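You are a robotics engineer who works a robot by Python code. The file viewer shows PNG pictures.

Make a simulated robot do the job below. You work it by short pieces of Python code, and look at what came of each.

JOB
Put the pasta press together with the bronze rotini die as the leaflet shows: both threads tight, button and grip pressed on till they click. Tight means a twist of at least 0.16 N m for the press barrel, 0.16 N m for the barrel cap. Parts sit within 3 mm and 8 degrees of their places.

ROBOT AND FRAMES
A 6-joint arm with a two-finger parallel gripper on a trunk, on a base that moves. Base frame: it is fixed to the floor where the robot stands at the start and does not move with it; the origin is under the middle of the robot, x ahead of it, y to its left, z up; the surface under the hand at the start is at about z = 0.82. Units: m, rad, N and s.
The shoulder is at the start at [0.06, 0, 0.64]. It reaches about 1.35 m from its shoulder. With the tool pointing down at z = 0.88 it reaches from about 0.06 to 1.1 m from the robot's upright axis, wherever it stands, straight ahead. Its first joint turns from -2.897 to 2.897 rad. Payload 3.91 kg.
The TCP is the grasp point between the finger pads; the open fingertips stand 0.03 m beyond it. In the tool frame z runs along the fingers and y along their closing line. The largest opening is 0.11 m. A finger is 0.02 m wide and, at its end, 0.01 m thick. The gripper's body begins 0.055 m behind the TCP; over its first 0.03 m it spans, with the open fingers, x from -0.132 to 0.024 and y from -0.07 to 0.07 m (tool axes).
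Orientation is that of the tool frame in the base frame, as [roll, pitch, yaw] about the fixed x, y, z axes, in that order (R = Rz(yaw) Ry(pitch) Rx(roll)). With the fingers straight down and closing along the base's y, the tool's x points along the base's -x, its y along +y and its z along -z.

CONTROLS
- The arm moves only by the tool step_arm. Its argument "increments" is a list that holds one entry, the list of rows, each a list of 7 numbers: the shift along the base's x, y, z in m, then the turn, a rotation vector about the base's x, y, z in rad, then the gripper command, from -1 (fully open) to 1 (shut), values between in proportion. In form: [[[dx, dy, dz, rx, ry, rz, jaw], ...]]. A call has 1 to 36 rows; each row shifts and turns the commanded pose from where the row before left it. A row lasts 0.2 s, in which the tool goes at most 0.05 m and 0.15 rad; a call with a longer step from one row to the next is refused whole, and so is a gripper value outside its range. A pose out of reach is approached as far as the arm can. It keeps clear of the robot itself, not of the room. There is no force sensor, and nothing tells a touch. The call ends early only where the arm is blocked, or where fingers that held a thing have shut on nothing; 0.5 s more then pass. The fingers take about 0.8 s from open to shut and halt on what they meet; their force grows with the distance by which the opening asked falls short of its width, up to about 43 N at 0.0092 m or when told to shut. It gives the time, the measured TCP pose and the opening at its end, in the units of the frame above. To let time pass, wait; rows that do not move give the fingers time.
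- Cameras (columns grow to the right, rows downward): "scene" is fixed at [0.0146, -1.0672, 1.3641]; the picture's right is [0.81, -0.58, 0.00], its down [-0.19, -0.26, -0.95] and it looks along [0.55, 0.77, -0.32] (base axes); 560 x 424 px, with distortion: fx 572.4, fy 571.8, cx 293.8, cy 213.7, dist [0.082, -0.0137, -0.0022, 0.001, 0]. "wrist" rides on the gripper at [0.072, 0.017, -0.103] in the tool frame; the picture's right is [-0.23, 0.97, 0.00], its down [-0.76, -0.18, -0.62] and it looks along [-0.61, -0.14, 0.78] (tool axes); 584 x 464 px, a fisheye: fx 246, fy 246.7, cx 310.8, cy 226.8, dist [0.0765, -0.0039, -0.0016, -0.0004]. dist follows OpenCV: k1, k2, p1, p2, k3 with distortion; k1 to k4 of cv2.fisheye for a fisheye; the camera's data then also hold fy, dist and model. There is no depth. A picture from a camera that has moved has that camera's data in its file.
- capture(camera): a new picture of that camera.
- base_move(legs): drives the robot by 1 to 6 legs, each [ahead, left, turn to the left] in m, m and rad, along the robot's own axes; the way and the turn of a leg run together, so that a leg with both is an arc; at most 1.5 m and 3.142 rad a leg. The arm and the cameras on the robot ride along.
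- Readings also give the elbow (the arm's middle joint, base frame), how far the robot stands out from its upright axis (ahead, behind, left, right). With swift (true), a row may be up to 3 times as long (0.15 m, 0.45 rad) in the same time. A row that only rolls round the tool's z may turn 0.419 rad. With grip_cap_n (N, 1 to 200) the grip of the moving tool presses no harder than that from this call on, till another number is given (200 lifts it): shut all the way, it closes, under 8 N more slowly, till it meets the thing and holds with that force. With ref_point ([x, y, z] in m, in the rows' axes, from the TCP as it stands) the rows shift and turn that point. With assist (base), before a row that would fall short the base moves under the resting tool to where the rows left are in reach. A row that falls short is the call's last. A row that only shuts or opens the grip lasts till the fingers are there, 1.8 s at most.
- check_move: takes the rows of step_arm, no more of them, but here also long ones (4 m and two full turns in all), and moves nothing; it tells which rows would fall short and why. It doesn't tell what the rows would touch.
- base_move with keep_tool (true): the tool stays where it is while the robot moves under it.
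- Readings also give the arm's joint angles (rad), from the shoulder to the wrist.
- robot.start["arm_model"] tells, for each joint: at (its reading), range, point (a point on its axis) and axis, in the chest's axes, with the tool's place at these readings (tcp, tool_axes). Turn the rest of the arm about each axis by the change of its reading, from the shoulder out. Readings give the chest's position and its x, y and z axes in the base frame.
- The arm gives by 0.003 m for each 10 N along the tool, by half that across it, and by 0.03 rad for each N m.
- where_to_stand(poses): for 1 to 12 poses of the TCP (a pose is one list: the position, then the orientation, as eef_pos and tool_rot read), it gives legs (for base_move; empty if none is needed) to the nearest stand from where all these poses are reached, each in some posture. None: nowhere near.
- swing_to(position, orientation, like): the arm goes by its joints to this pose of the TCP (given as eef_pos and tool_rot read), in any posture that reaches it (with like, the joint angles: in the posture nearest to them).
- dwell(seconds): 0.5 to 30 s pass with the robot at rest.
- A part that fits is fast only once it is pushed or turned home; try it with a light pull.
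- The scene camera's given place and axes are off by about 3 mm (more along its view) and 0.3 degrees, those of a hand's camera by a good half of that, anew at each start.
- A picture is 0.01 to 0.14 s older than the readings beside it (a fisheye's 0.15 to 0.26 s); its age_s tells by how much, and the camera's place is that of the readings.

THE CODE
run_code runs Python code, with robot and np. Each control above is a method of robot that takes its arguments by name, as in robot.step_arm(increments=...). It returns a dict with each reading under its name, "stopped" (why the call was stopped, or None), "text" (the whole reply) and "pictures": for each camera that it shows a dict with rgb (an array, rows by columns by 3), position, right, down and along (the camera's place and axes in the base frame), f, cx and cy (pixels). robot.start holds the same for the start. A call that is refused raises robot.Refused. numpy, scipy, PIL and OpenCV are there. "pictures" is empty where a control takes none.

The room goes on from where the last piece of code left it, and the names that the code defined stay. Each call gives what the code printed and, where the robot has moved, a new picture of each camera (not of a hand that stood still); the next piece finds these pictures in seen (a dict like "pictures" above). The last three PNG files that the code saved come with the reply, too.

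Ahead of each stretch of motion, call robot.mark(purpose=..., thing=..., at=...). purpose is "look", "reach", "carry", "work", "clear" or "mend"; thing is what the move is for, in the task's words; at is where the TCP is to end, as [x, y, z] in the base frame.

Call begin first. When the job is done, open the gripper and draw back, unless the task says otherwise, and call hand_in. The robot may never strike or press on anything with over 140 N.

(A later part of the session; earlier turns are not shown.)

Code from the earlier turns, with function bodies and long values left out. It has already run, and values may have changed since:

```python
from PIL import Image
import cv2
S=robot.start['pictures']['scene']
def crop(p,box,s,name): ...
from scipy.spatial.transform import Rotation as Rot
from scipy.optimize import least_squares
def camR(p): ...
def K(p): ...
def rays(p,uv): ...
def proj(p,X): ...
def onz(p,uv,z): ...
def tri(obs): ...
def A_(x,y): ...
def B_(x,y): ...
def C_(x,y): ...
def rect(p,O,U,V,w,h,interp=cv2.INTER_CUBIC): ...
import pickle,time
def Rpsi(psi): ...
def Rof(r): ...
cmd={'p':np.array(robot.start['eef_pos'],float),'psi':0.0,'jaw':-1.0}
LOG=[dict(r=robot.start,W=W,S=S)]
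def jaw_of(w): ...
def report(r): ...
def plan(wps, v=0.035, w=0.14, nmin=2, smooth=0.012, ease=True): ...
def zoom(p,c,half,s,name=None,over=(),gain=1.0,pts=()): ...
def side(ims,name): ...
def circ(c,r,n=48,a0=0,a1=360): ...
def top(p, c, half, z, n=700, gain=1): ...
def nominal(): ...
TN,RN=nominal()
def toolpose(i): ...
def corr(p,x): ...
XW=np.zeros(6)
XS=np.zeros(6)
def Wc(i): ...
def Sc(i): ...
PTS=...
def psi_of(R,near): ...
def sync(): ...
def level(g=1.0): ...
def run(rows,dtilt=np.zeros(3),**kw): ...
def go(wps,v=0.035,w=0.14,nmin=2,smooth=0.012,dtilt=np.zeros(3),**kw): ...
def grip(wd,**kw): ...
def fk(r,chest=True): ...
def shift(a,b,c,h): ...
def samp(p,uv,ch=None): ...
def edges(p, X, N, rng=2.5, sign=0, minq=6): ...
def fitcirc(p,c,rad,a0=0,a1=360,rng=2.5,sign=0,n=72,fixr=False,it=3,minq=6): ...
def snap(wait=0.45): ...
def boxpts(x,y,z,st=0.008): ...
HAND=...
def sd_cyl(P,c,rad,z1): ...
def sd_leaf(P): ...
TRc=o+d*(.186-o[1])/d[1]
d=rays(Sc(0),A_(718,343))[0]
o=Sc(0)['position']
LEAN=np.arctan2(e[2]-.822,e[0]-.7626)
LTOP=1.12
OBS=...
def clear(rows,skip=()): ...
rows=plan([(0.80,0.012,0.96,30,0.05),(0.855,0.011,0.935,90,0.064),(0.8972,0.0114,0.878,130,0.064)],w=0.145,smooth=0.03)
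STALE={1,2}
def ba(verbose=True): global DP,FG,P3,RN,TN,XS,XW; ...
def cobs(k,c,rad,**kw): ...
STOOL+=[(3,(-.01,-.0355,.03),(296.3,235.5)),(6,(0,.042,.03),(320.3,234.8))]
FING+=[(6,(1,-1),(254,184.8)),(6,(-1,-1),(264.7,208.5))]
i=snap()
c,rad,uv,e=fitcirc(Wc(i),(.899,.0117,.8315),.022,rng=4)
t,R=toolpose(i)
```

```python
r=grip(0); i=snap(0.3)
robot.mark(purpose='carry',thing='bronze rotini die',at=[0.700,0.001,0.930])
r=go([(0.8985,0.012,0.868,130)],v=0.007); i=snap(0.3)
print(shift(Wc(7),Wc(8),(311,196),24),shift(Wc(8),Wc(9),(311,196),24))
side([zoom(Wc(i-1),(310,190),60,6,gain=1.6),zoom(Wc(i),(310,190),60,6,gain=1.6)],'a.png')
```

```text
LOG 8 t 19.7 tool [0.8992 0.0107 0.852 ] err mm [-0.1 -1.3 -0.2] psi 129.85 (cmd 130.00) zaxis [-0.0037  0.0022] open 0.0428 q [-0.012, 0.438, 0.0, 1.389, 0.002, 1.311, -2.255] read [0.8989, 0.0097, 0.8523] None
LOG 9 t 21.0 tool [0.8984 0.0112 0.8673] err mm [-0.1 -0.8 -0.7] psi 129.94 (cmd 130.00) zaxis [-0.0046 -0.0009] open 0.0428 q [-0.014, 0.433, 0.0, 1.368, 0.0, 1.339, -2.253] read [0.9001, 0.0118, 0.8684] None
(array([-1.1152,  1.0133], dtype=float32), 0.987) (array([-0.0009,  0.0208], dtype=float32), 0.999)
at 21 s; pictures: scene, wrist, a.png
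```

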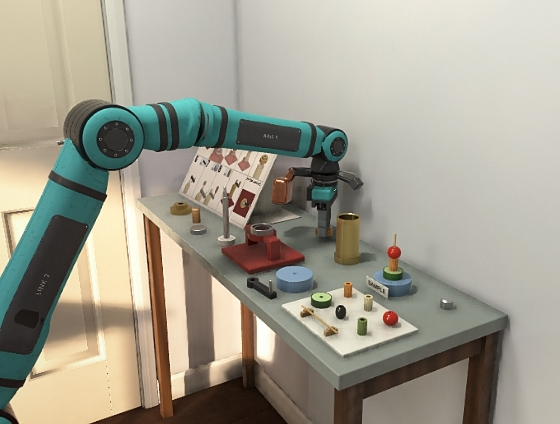

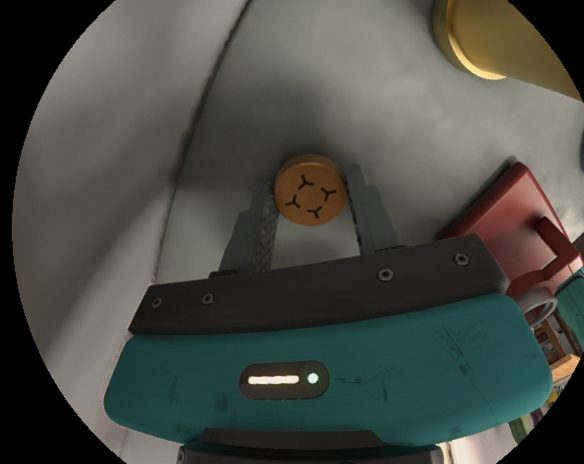

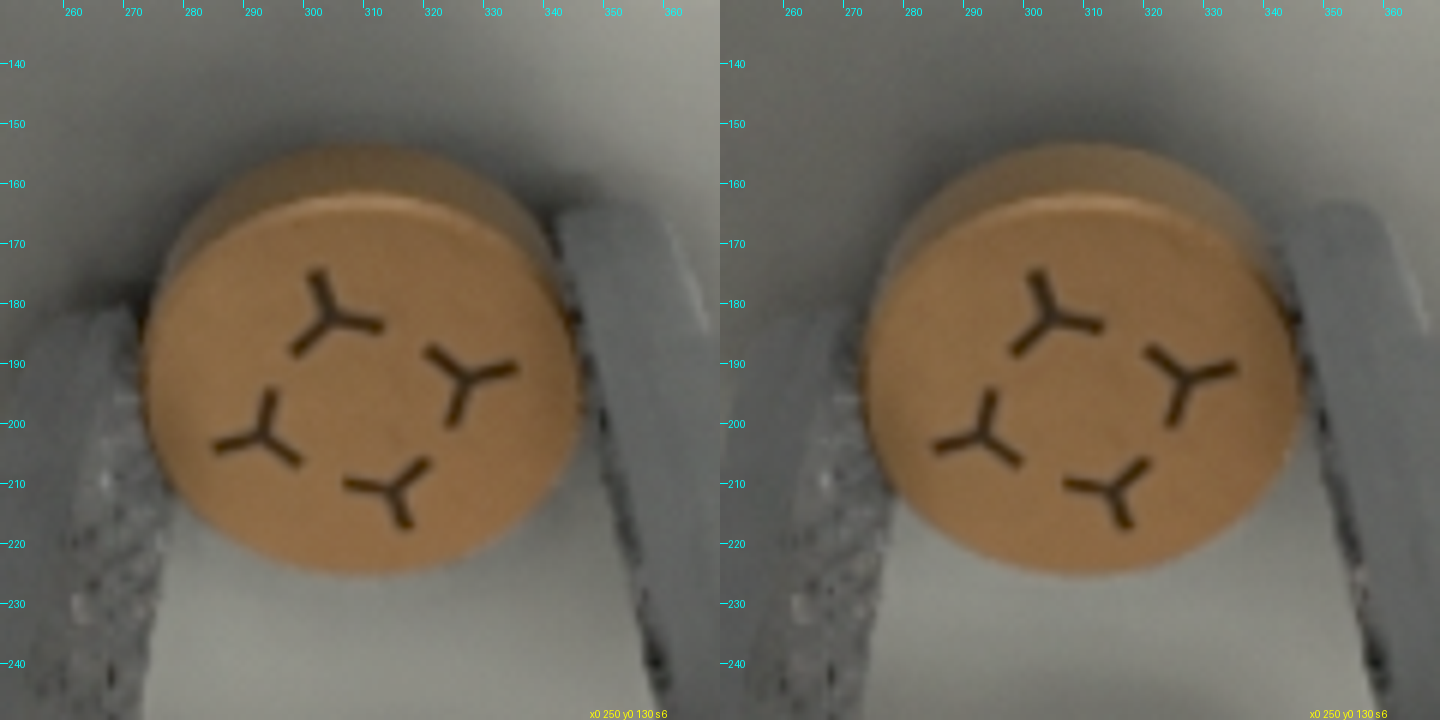

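```python
def intool(i,X): 
    t,R=toolpose(i); return (np.array(X)-t)@R
def fromtool(i,X):
    t,R=toolpose(i); return t+np.array(X)@R.T
t,R=toolpose(9); c,rad,uv,e=fitcirc(Wc(9),fromtool(9,(-.002,0,.0207)),.022); DIE=intool(9,c); print(DIE,rad)
off=Rpsi(np.radians(130))@DIE; tx,ty=P3['_ring'][:2]-off[:2]; print(tx,ty)
rows=plan([(0.89,0.011,0.90,130),(0.80,0.004,0.955,130),(tx+.015,ty,0.955,130),(tx,ty,0.947,130)],v=0.024,smooth=0.02)
if clear(rows,skip=['base'])>0.005:
    r=run(rows); i=snap()
    print(shift(Wc(9),Wc(i),(311,196),20))
    side([zoom(Wc(i),(310,180),60,7,gain=1.3,over=[circ(P3['_ring'],.0265)]),zoom(Sc(i),(262,222),25,12,gain=1.3)],'a.png')
```

```text
[-0.0014 -0.0001  0.0207] 0.022112916354027595
0.7011517578115385 -0.00038107359530724653
12 rows; clearances {'wall': (0.011, 'cam', 0), 'leaflet': (0.035, 'orange', 0)}
LOG 10 t 23.9 tool [ 0.702  -0.0011  0.9459] err mm [ 0.9 -0.7 -1.1] psi 129.82 (cmd 130.00) zaxis [-0.0033 -0.0007] open 0.0428 q [0.003, 0.082, 0.0, 1.707, 0.0, 1.354, -2.269] read [0.7021, -0.0022, 0.9463] None
(array([-0.0189, -0.0051], dtype=float32), 0.997)
at 24 s; pictures: scene, wrist, a.png
```

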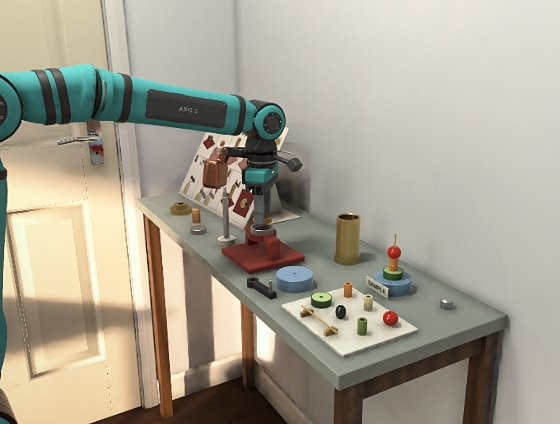

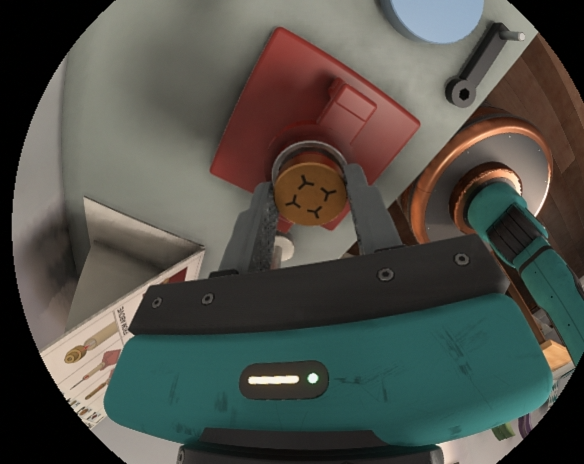

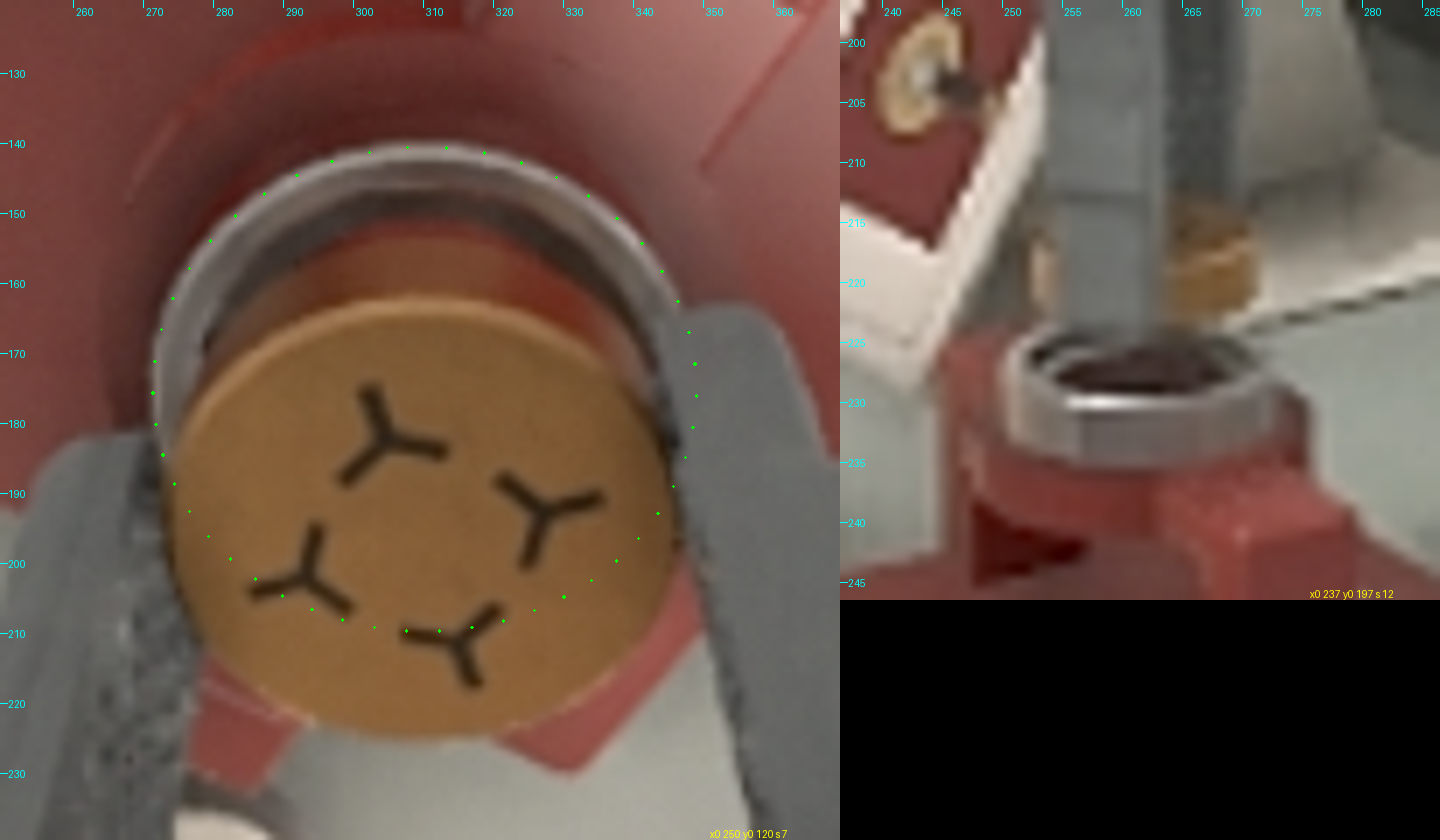

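```python
for k in (0,1,5): print(fitcirc(Wc(k),(.7003,.0008,.899),.0265,sign=-1)[:2])
c,rad,uv,e=fitcirc(Wc(10),(.7003,.0008,.899),.0265,a0=-150,a1=10,sign=-1,fixr=True); print(c,e,len(uv))
print(fitcirc(Wc(10),(.7003,.0008,.899),.0265,a0=-150,a1=10,sign=-1)[:2])
print('die',fromtool(10,DIE))
side([zoom(Wc(10),(280,35),20,10),zoom(Wc(10),(415,125),20,10),zoom(Wc(10),(215,170),20,10)],'a.png')
side([zoom(Wc(10),(490,65),50,8,gain=1.8),top(Wc(10),(.601,-.145),.05,.834,gain=1.8)],'b.png')
Ul=np.array([0,-.416,0]); Vl=np.array([.7635,.187,.8225])-TRc
Image.fromarray(rect(Wc(10),TRc-Ul-0.12*Vl,Ul,Vl*1.12,1248,1000)).save('c.png')
```

```text
(array([0.6999, 0.0015, 0.899 ]), np.float64(0.026358560454661242))
(array([0.7001, 0.0008, 0.899 ]), np.float64(0.026447898488919062))
(array([0.7001, 0.0003, 0.899 ]), np.float64(0.02669323524055228))
[0.7005 0.0007 0.899 ] 0.06633763575356055 63
(array([0.7003, 0.0011, 0.899 ]), np.float64(0.02685770668684787))
die [0.7011 0.0001 0.9252]
at 24 s; pictures: a.png, b.png, c.png
```

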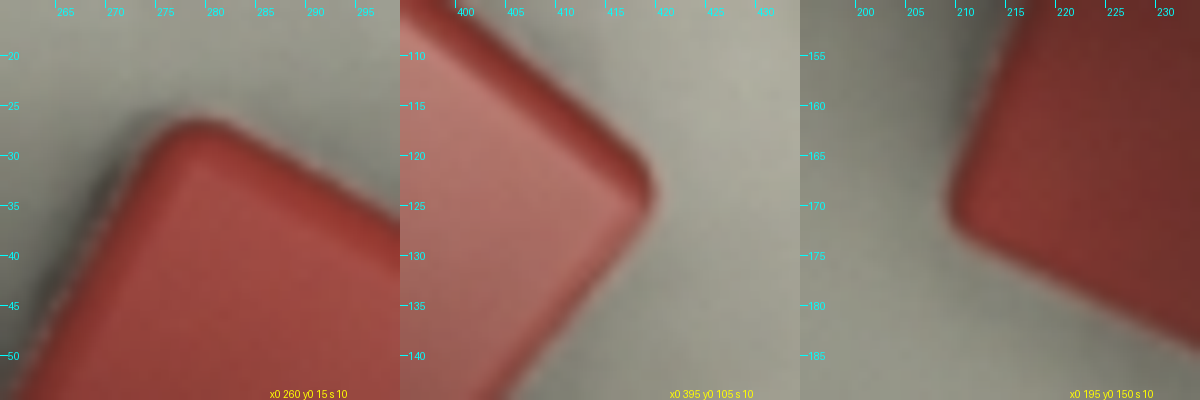

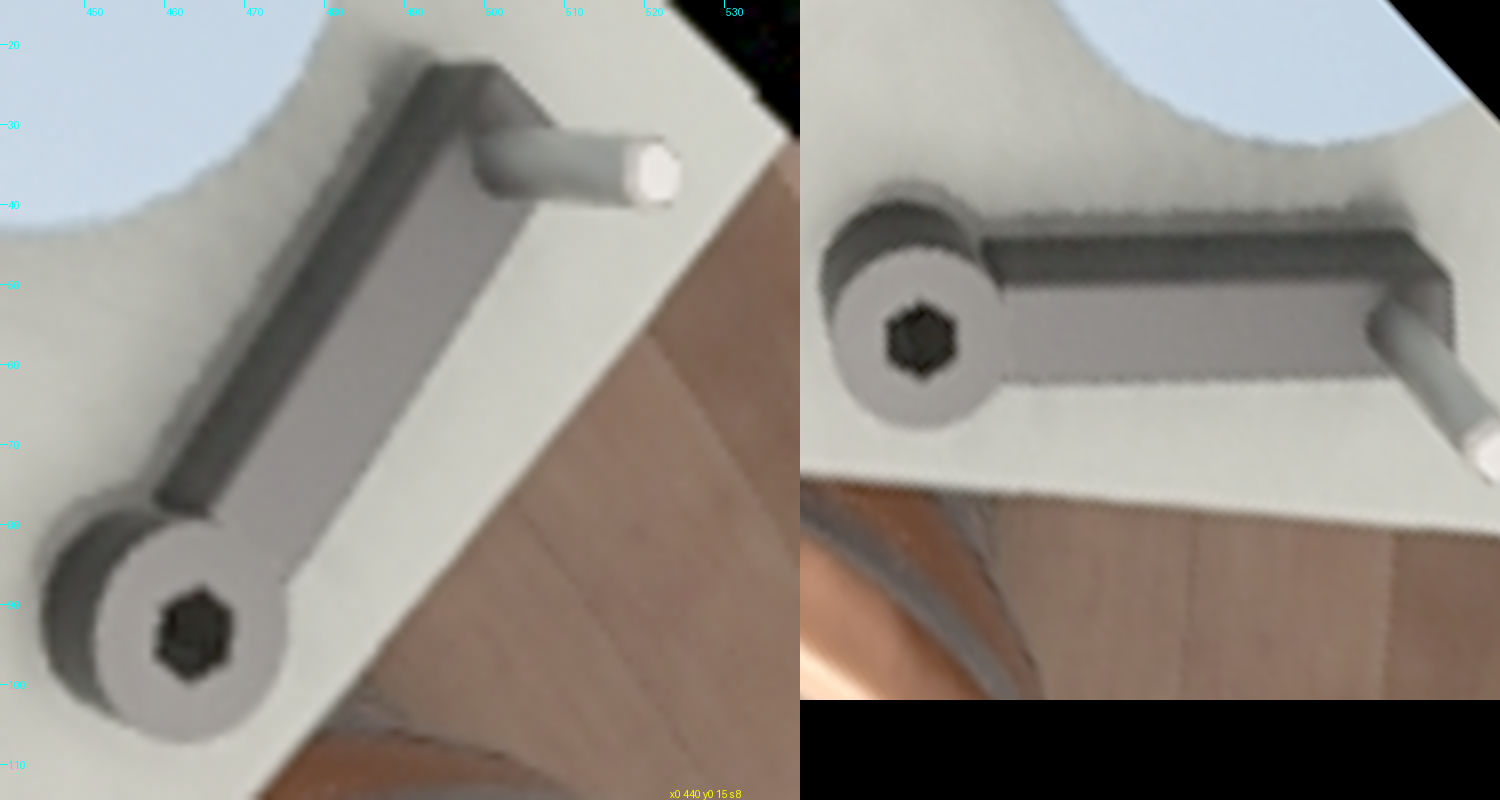

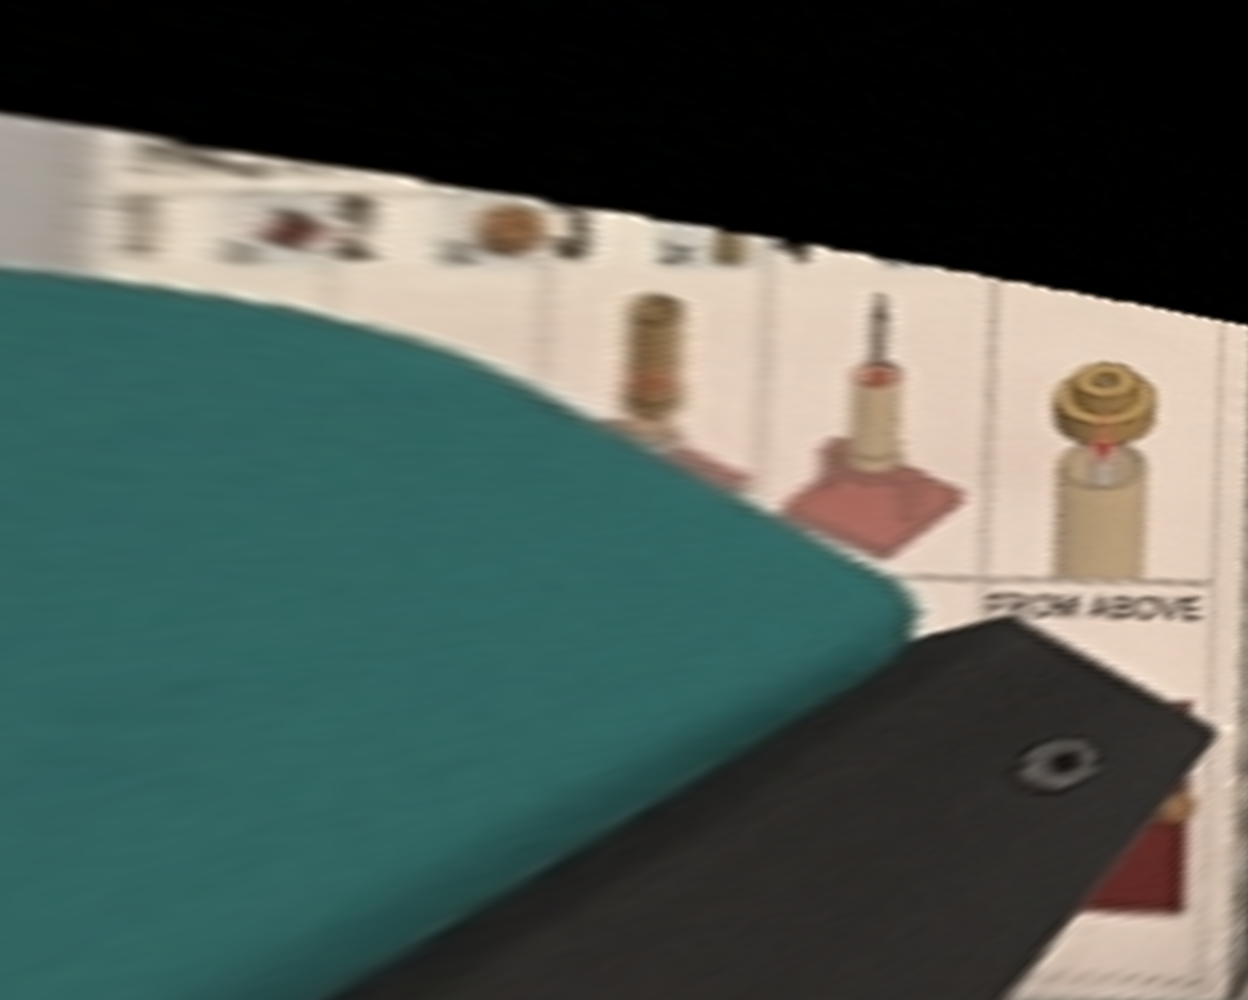

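```python
sync()
def rel(dx,dy,dz,dpsi=0,wd=None): return (cmd['p'][0]+dx,cmd['p'][1]+dy,cmd['p'][2]+dz,np.degrees(cmd['psi'])+dpsi,wd)
r=go([rel(-.0006,.0007,-.007),rel(-.0006,.0007,-.0162)],v=0.005,smooth=.003); i=snap()
c,rad,uv,e=fitcirc(Wc(i),(.7003,.0008,.899),.0265,a0=-130,a1=10,sign=-1,fixr=True,rng=3); print(c,e,len(uv)); print('die',fromtool(i,DIE)); print(shift(Wc(9),Wc(i),(311,196),20))
side([zoom(Wc(i),(310,190),60,7,gain=1.3,pts=uv),zoom(Sc(i),(262,222),25,12,gain=1.3)],'a.png')
```

```text
LOG 11 t 25.2 tool [ 0.7012 -0.0023  0.9323] err mm [-0.2 -1.9  2.7] psi 129.91 (cmd 129.82) zaxis [-0.0053 -0.0008] open 0.0428 q [0.002, 0.084, 0.0, 1.731, 0.0, 1.326, -2.267] read [0.7016, -0.0009, 0.931] None
[ 0.6997 -0.0014  0.899 ] 0.06558759372123774 67
die [ 0.7003 -0.0011  0.9116]
(array([-0.0119, -0.0216], dtype=float32), 0.997)
at 25 s; pictures: scene, wrist, a.png
```

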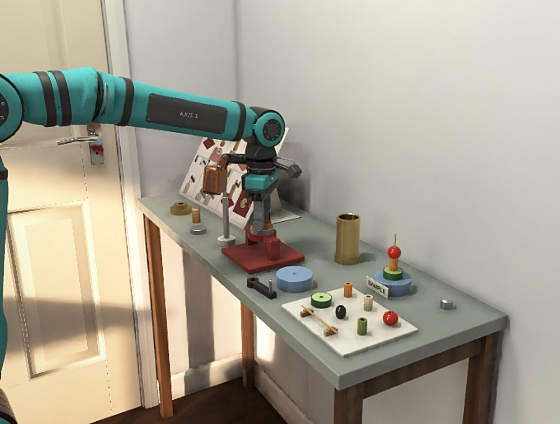

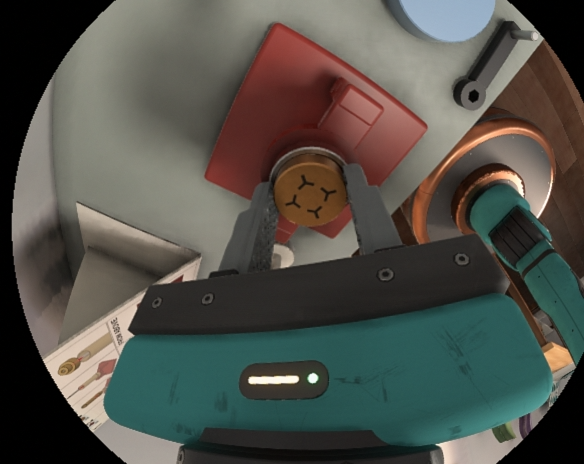

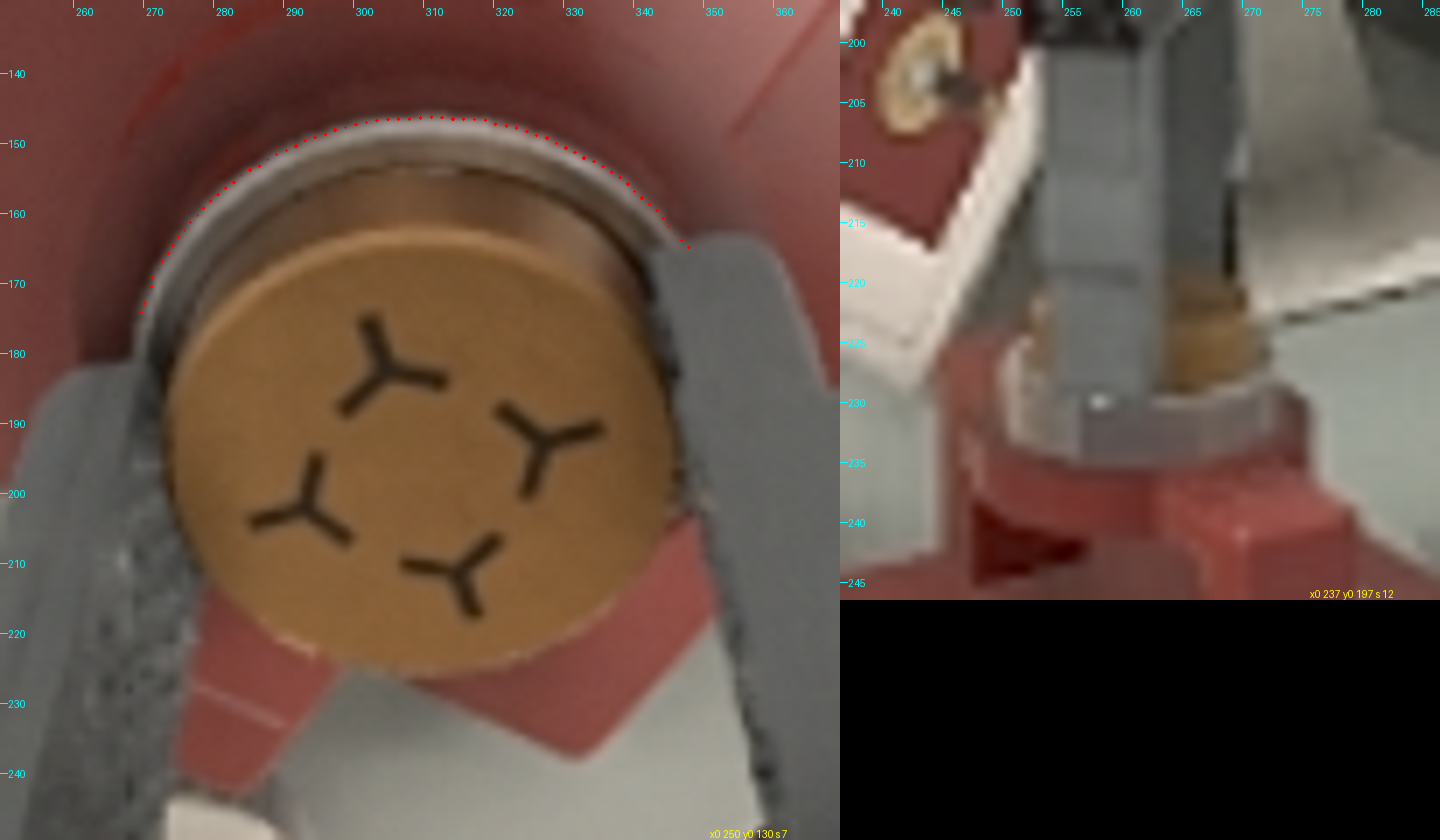

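```python
robot.mark(purpose='clear',thing='bronze rotini die',at=[0.701,0.0,0.97])
r=run([[0,0,0,0,0,0,jaw_of(.04)],[0,0,0,0,0,0,jaw_of(.05)],[0,0,0.001,0,0,0,jaw_of(.06)],[0,0,0.004,0,0,0,jaw_of(.068)],[0,0,0.010,0,0,0,jaw_of(.074)]]); i=snap()
c,rad,uv,e=fitcirc(Wc(i),(.7003,.0008,.899),.0265,a0=-150,a1=30,sign=-1,fixr=True,rng=3); print('ring',c,e,len(uv))
for z in (.905,.907,.909,.911):
    c2,rad,uv2,e=fitcirc(Wc(i),(c[0],c[1],z),.022,rng=3); print('die',c2,rad,e)
side([zoom(Wc(i),(310,175),55,8,gain=1.3),zoom(Sc(i),(262,226),20,16,gain=1.3)],'a.png')
```

```text
LOG 12 t 26.9 tool [ 0.701  -0.0007  0.9457] err mm [-0.4 -0.3  1. ] psi 129.79 (cmd 129.82) zaxis [-0.0081  0.0005] open 0.0741 q [0.002, 0.08, 0.0, 1.709, 0.0, 1.356, -2.269] read [0.7007, -0.0005, 0.9454] None
ring [0.6997 0.0015 0.899 ] 0.18775342614886156 60
die [0.7001 0.0012 0.905 ] 0.022893392550182027 0.2203436252724185
die [0.698 0.003 0.907] 0.022936803858481944 0.11244563604117727
die [0.6985 0.002  0.909 ] 0.022637568745816877 0.10637038717579463
die [0.6991 0.001  0.911 ] 0.022304151148311323 0.11624616302475729
at 27 s; pictures: scene, wrist, a.png
```

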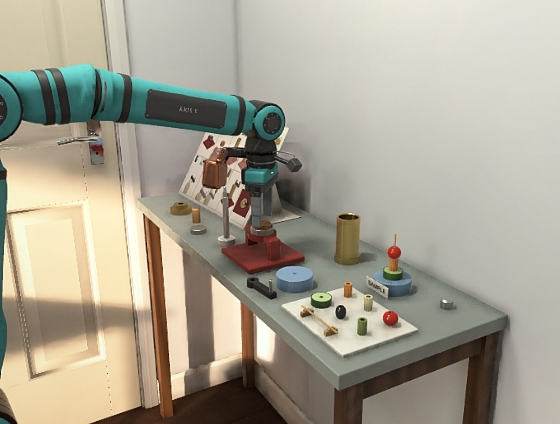

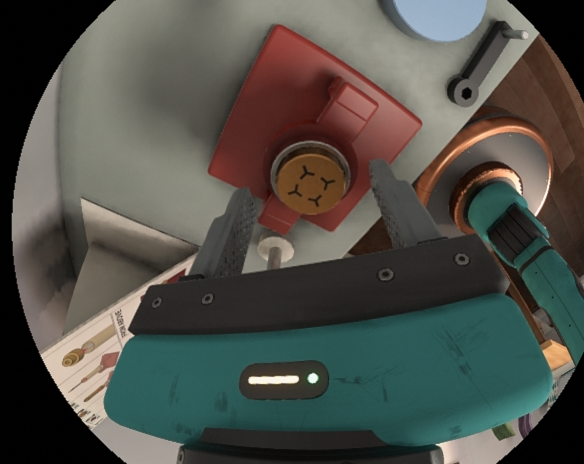

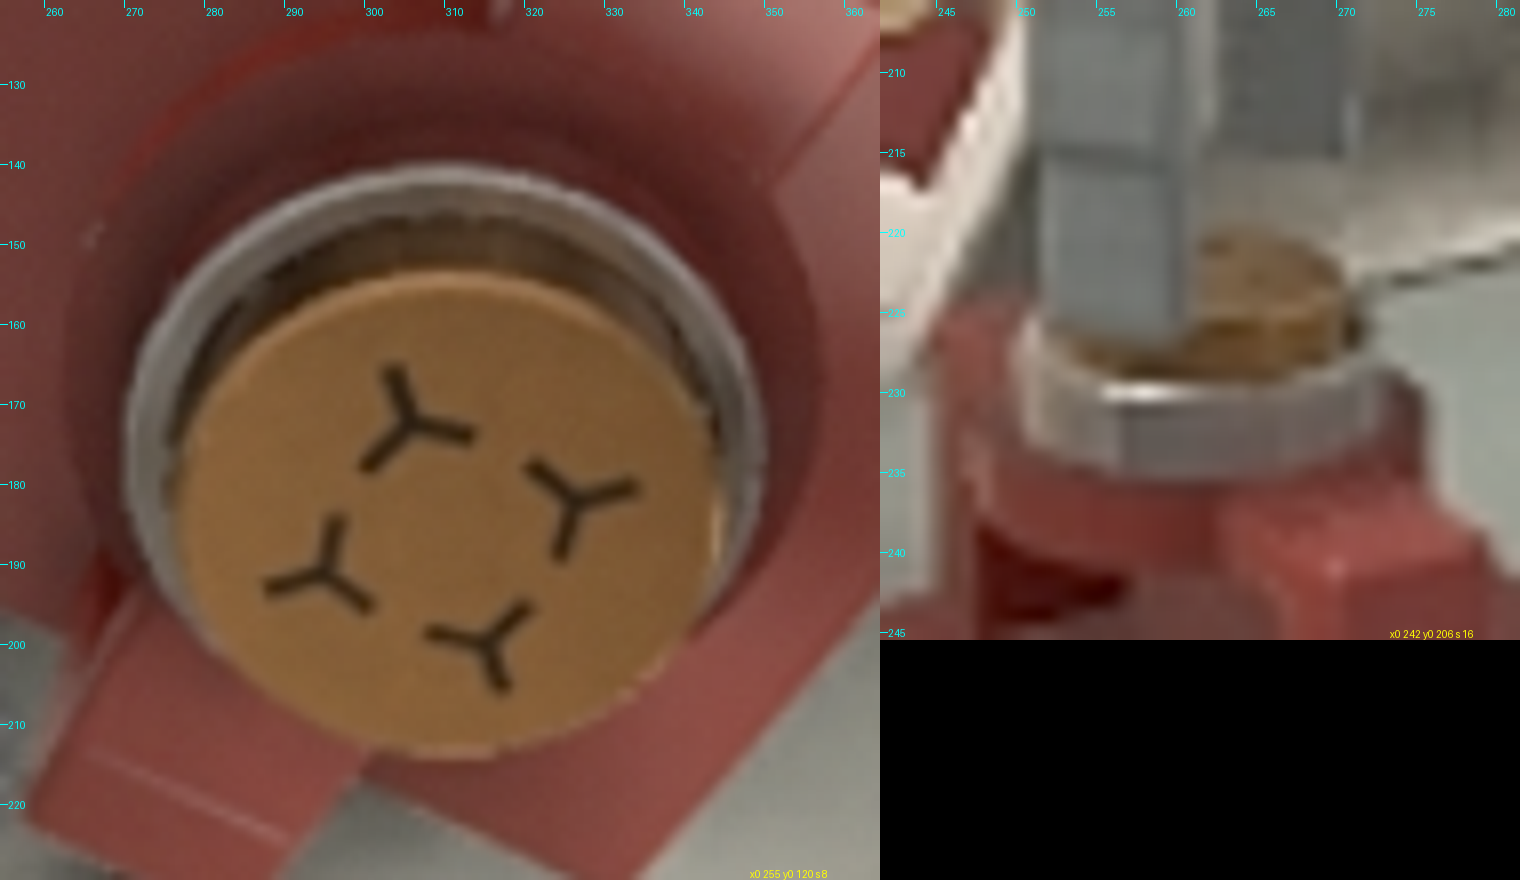

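```python
def fittilt(p,c,rad,uv):
    d=rays(p,uv); o=p['position']
    def res(x):
        n=np.array([x[3],x[4],1.]); C=np.array([x[0],x[1],c[2]]); Q=o+d*(((C-o)@n)/(d@n))[:,None]
        return (np.linalg.norm(Q-C,axis=1)-x[2])*1e3
    s=least_squares(res,[c[0],c[1],rad,0,0],loss='cauchy',f_scale=.2,x_scale=[1e-3,1e-3,1e-3,.02,.02]); return s.x
for k,c0 in [(6,(.899,.012,.8315)),(7,(.8974,.0114,.8315)),(11,fromtool(11,DIE)),(12,(.699,.0015,.910))]:
    c,rad,uv,e=fitcirc(Wc(k),c0,.022,n=150); print(k,fittilt(Wc(k),c,rad,uv))
def gray(im): return cv2.cvtColor(np.array(im),cv2.COLOR_RGB2GRAY).astype(np.float32)
a=gray(top(Wc(11),fromtool(11,DIE),.0165,.9125,200)); b=gray(top(Wc(12),(.6988,.0015),.0165,.911,200))
m=np.zeros((200,200),np.uint8); cv2.circle(m,(100,100),98,255,-1)
cc,M=cv2.findTransformECC(a,b,np.eye(2,3,dtype=np.float32),cv2.MOTION_AFFINE,(3,200,1e-6),m); print(cc,M)
rc=np.array([.7003,.0008])
side([zoom(Wc(6),(532,295),22,16,over=[circ((*rc,.900),.0235),circ((*rc,.898),.0235),circ((*rc,.898),.018)]),zoom(Wc(9),(537,302),22,16)],'a.png')
side([zoom(Sc(11),(262,226),16,20,gain=1.3),zoom(Sc(12),(262,226),16,20,gain=1.3)],'b.png')
```

```text
6 [ 0.8997  0.0118  0.0219 -0.0233 -0.002 ]
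7 [ 0.8974  0.0113  0.0219  0.0078 -0.0087]
11 [ 0.7001 -0.001   0.0223  0.0094 -0.0016]
12 [0.6988 0.0015 0.0224 0.0234 0.0061]
0.9911926693673205 [[ 1.0059 -0.0016  0.1398]
 [ 0.0012  1.0022 -1.8033]]
at 27 s; pictures: a.png, b.png
```

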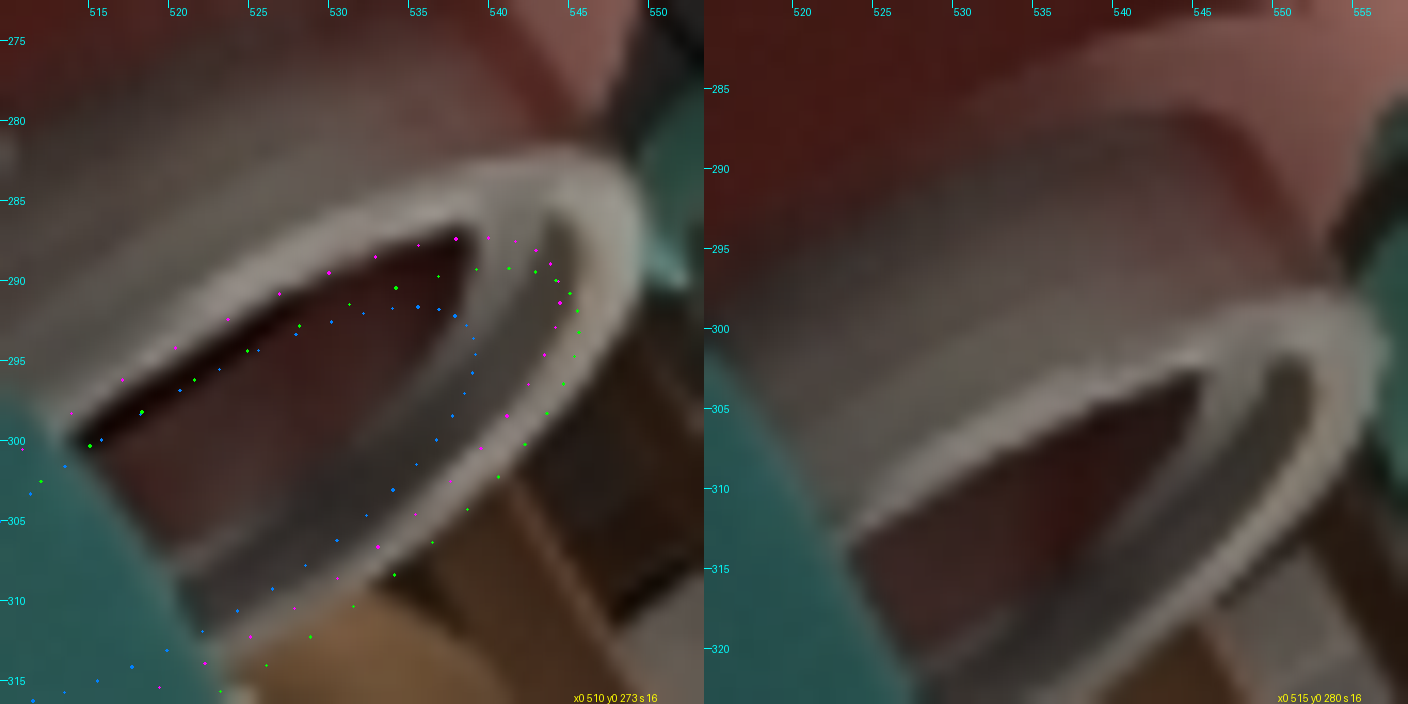

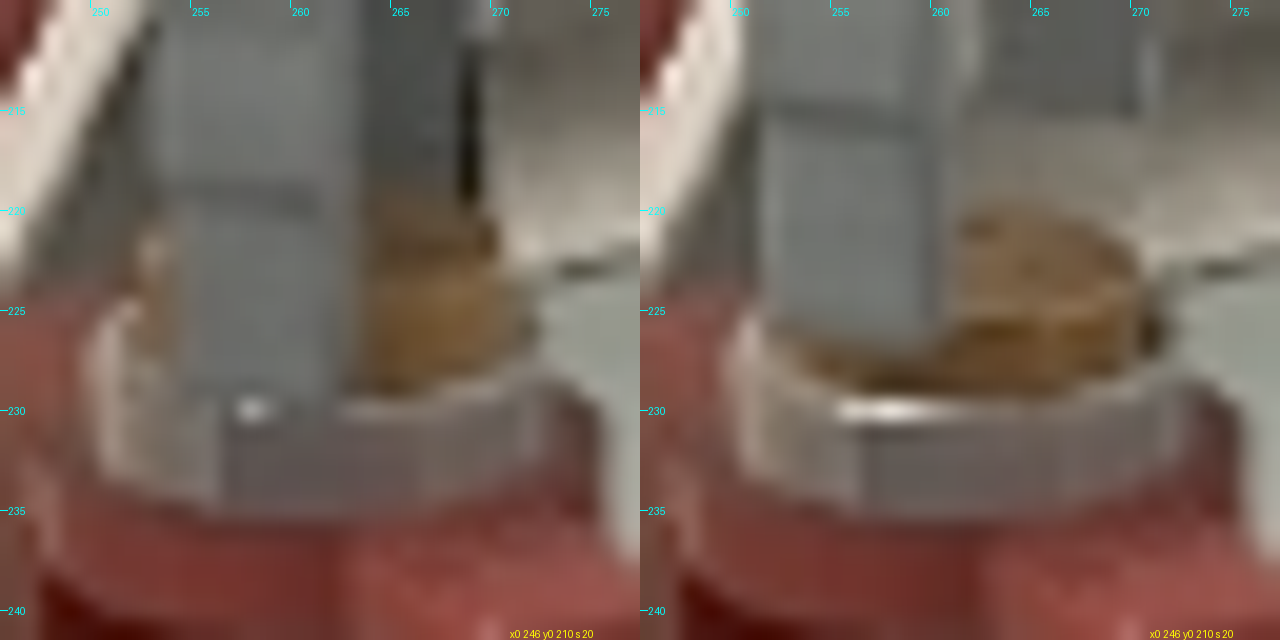

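```python
for l in LOG: l.setdefault('Wraw',l['W'])
def nominal():
    ts=[];Rs=[]
    for l in LOG:
        R=Rof(l['r']); w=l['Wraw']; ts.append(R.T@(w['position']-l['r']['eef_pos'])); Rs.append(R.T@camR(w))
    return np.mean(ts,0),Rot.from_matrix(Rs).mean().as_matrix()
def fuse(l):
    w=l['Wraw']; R1=camR(w)@RN.T; R=Rot.from_matrix([R1,Rof(l['r'])]).mean().as_matrix()
    t=.5*(w['position']-R@TN+l['r']['eef_pos']); q=dict(w); q['position']=t+R@TN; q['right'],q['down'],q['along']=(R@RN).T; l['W']=q
TN,RN=nominal(); print(TN)
for l in LOG: fuse(l)
def snap(wait=0.45):
    time.sleep(wait)
    w=robot.capture(camera='wrist'); s=robot.capture(camera='scene')
    LOG.append(dict(r=r,Wraw=w['pictures']['wrist'],S=s['pictures']['scene'],cmd=dict(cmd))); fuse(LOG[-1])
    i=len(LOG)-1; t,R=toolpose(i)
    print('LOG',i,'t',r['time'],'tool',t,'err mm',((t-cmd['p'])*1e3).round(1),'psi %.2f (cmd %.2f)'%(np.degrees(psi_of(R,cmd['psi'])),np.degrees(cmd['psi'])),'zaxis',R[:2,2],'open',r['opening'],'q7',r['joint angles'][6],r['stopped'])
    return i
PTS['hub']+=[(10,(463.8,93.7)),(5,(178.8,239.2))]; PTS['pin']+=[(10,(521.3,36))]
PTS['_die2']+=[cobs(7,(.8974,.0114,.8315),.022)]
ba(False)
print({n:P3[n] for n in P3})
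sync()
rows=plan([(0.715,-0.01,0.975,131,0.08),(0.84,-0.11,0.985,137,0.085),(0.861,-0.124,0.968,138,0.085)],smooth=0.02)
if clear(rows,skip=['base'])>0.005:
    robot.mark(purpose='reach',thing='press barrel',at=[0.861,-0.124,0.91])
    r=run(rows,dtilt=[0,-0.004,0]); cmd['tilt']=np.zeros(3); i=snap()
    side([zoom(Wc(i),(310,175),55,8,gain=1.3),zoom(Sc(i),(347,230),40,8,gain=1.3)],'a.png')
    zoom(Sc(i),(262,226),20,16,'b.png',gain=1.3)
```

```text
[ 0.0726  0.0169 -0.1036]
XW [ 0.0007 -0.0009 -0.0005 -0.0065  0.0007 -0.0002] [0.0003 0.0005 0.0007 0.0023 0.0014 0.0015]
XS [-0.0002  0.0013 -0.004  -0.0013  0.0063 -0.0012] FG [0.0095 0.03   0.0006] cost 33.001537297399 TN [ 0.0726  0.0169 -0.1036]
{'blue': array([ 0.6758, -0.164 ,  0.8471]), 'hub': array([ 0.6016, -0.1134,  0.8336]), 'rodtop': array([0.6782, 0.1335, 0.969 ]), 'steel': array([0.6574, 0.249 , 0.833 ]), 'pin': array([ 0.6026, -0.1813,  0.8576]), 'c1': array([ 0.6214, -0.0679,  0.8333]), 'c3': array([ 0.7682, -0.0783,  0.8328]), '_die': array([0.8838, 0.0507, 0.8325]), '_die2': array([0.8983, 0.0108, 0.8319]), '_ring': array([0.7004, 0.0002, 0.8997]), '_ledge': array([0.7003, 0.0001, 0.8956]), 'leafc': array([0.7642, 0.1878, 0.8226]), '_piston': array([0.6792, 0.1337, 0.8345])}
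8 rows; clearances {'wall': (0.025, 'cam', 7), 'barrel': (0.016, 'fing', 7)}
LOG 13 t 29.1 tool [ 0.8601 -0.1247  0.9704] err mm [-0.9 -0.7  2.4] psi 138.12 (cmd 138.00) zaxis [ 0.0027 -0.0025] open 0.0862 q7 -2.564 None
at 29 s; pictures: scene, wrist, a.png, b.png
```

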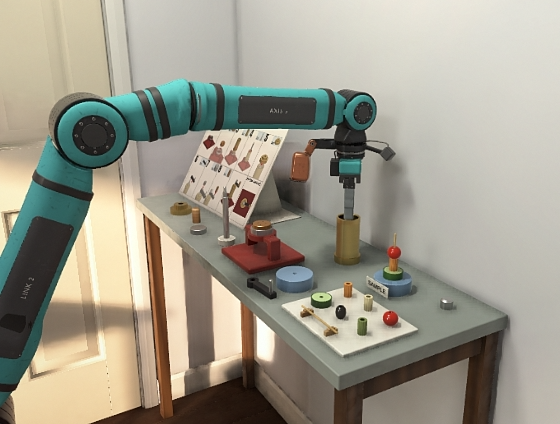

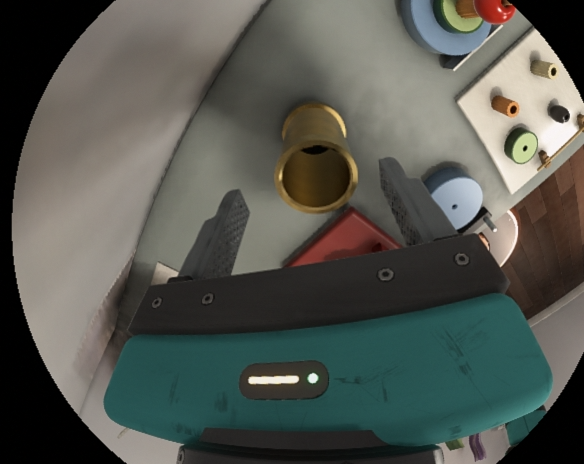

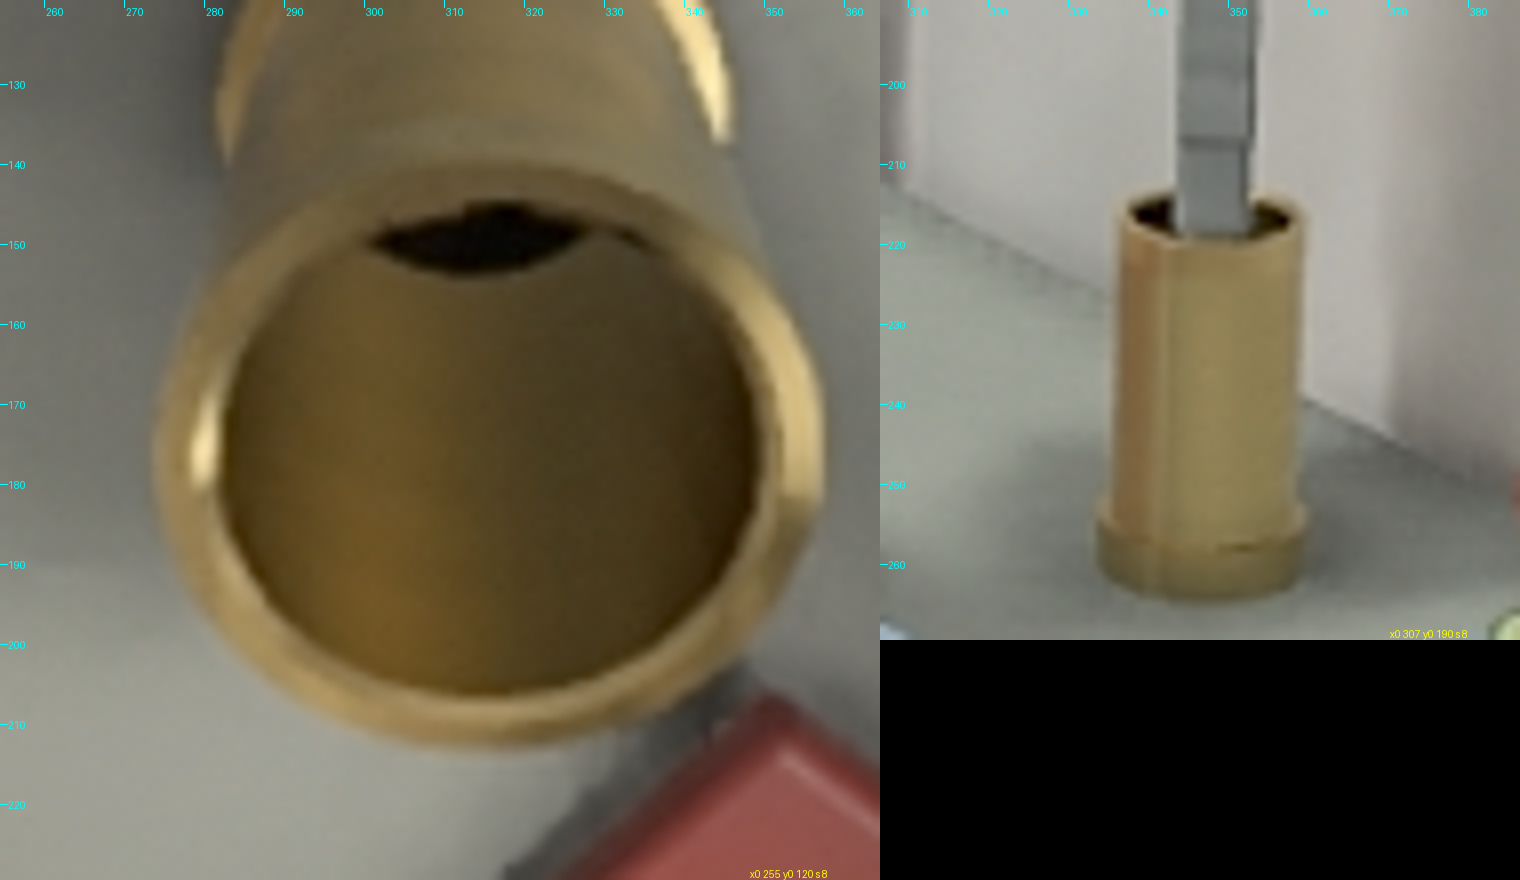

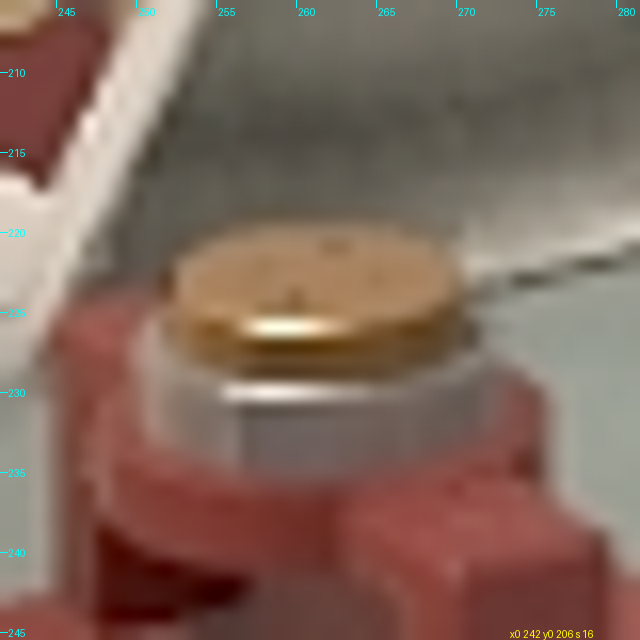

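```python
for z in (.923,.925,.927):
    c,rad,uv,e=fitcirc(Wc(13),onz(Wc(13),(315.5,180),z),.027,rng=3); print(c,rad,e); print('  in',fitcirc(Wc(13),c,.0225,a0=60,a1=220,sign=1)[:2])
print(tri([(Wc(13),proj(Wc(13),c)[0]),(Sc(0),(347.9,216.3))]))
ims=[]
for k,a0,a1 in [(13,-150,45),(6,-50,90),(7,-50,90),(9,-50,90)]:
    c2,rad2,uv2,e=fitcirc(Wc(k),(.860,-.126,.8355),.0305,a0=a0,a1=a1,rng=4,sign=-1); print('skirt',k,c2,rad2,e)
    ims.append(zoom(Wc(k),proj(Wc(k),c2)[0],55,6,pts=uv2,over=[circ((c2[0],c2[1],.820),rad2)]))
side(ims[:2],'a.png')
```

```text
[ 0.8523 -0.1227  0.923 ] 0.026834660304593645 0.24383374972734156
  in (array([ 0.8548, -0.1243,  0.923 ]), np.float64(0.023607929115047936))
[ 0.8549 -0.1245  0.925 ] 0.028416739583257664 0.13551631208923165
  in (array([ 0.8554, -0.1251,  0.925 ]), np.float64(0.023293094217836784))
[ 0.8555 -0.1253  0.927 ] 0.028029836518647537 0.13930230989539147
  in (array([ 0.8561, -0.1259,  0.927 ]), np.float64(0.022973235001047965))
(array([ 0.8568, -0.127 ,  0.9294]), [array([-0. , -1.2]), array([-0.3, -0.2])])
skirt 13 [ 0.8569 -0.1265  0.8355] 0.031416397147989716 0.09452199161222308
skirt 6 [ 0.861  -0.1258  0.8355] 0.030536889182773187 0.04382855123559459
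skirt 7 [ 0.8573 -0.1258  0.8355] 0.03062350889143793 0.05898435228826951
skirt 9 [ 0.8578 -0.1268  0.8355] 0.030977015928198386 0.037579103032151645
at 29 s; pictures: a.png
```

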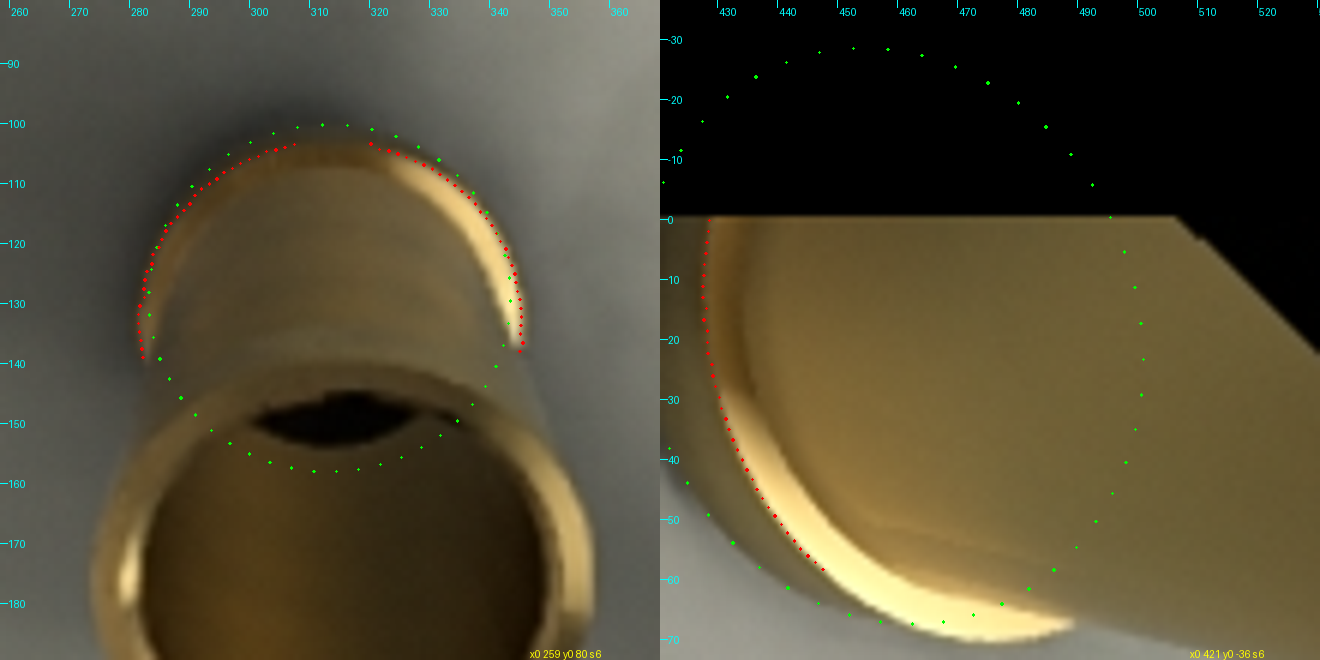

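```python
sync()
r=go([(0.857,-0.1268,0.945,138,0.078),(0.857,-0.1268,0.915,138,0.072)],v=0.02); i=snap()
c,rad,uv,e=fitcirc(Wc(i),(.857,-.1268,.9295),.0275,rng=5); print(c,rad,e,intool(i,c))
c2,rad2,uv2,e=fitcirc(Wc(i),(.857,-.1268,.8355),.031,a0=-135,a1=25,rng=4,sign=-1); print('skirt',c2,rad2,e,intool(i,c2))
print(tri([cobs(13,(.8568,-.127,.9295),.0275),(Wc(i),proj(Wc(i),c)[0])][1:]+[(Wc(13),cobs(13,(.8568,-.127,.9295),.0275)[1])]))
zoom(Wc(i),(305,200),100,5,'a.png',gain=1.3,pts=np.r_[uv,uv2])
```

```text
LOG 14 t 30.5 tool [ 0.8584 -0.1268  0.9127] err mm [ 1.4  0.  -2.3] psi 138.08 (cmd 138.00) zaxis [-0.0015 -0.0017] open 0.0729 q7 -2.567 None
[ 0.8581 -0.1283  0.9295] 0.026749501749619188 0.05688641067522551 [ 0.0008  0.0013 -0.0168]
skirt [ 0.8578 -0.1276  0.8355] 0.03070486008797819 0.07635908729100929 [0.0002 0.0009 0.0772]
(array([ 0.8541, -0.123 ,  0.9219]), [array([0.5, 0. ]), array([-0.4, -0. ])])
at 31 s; pictures: scene, wrist, a.png
```

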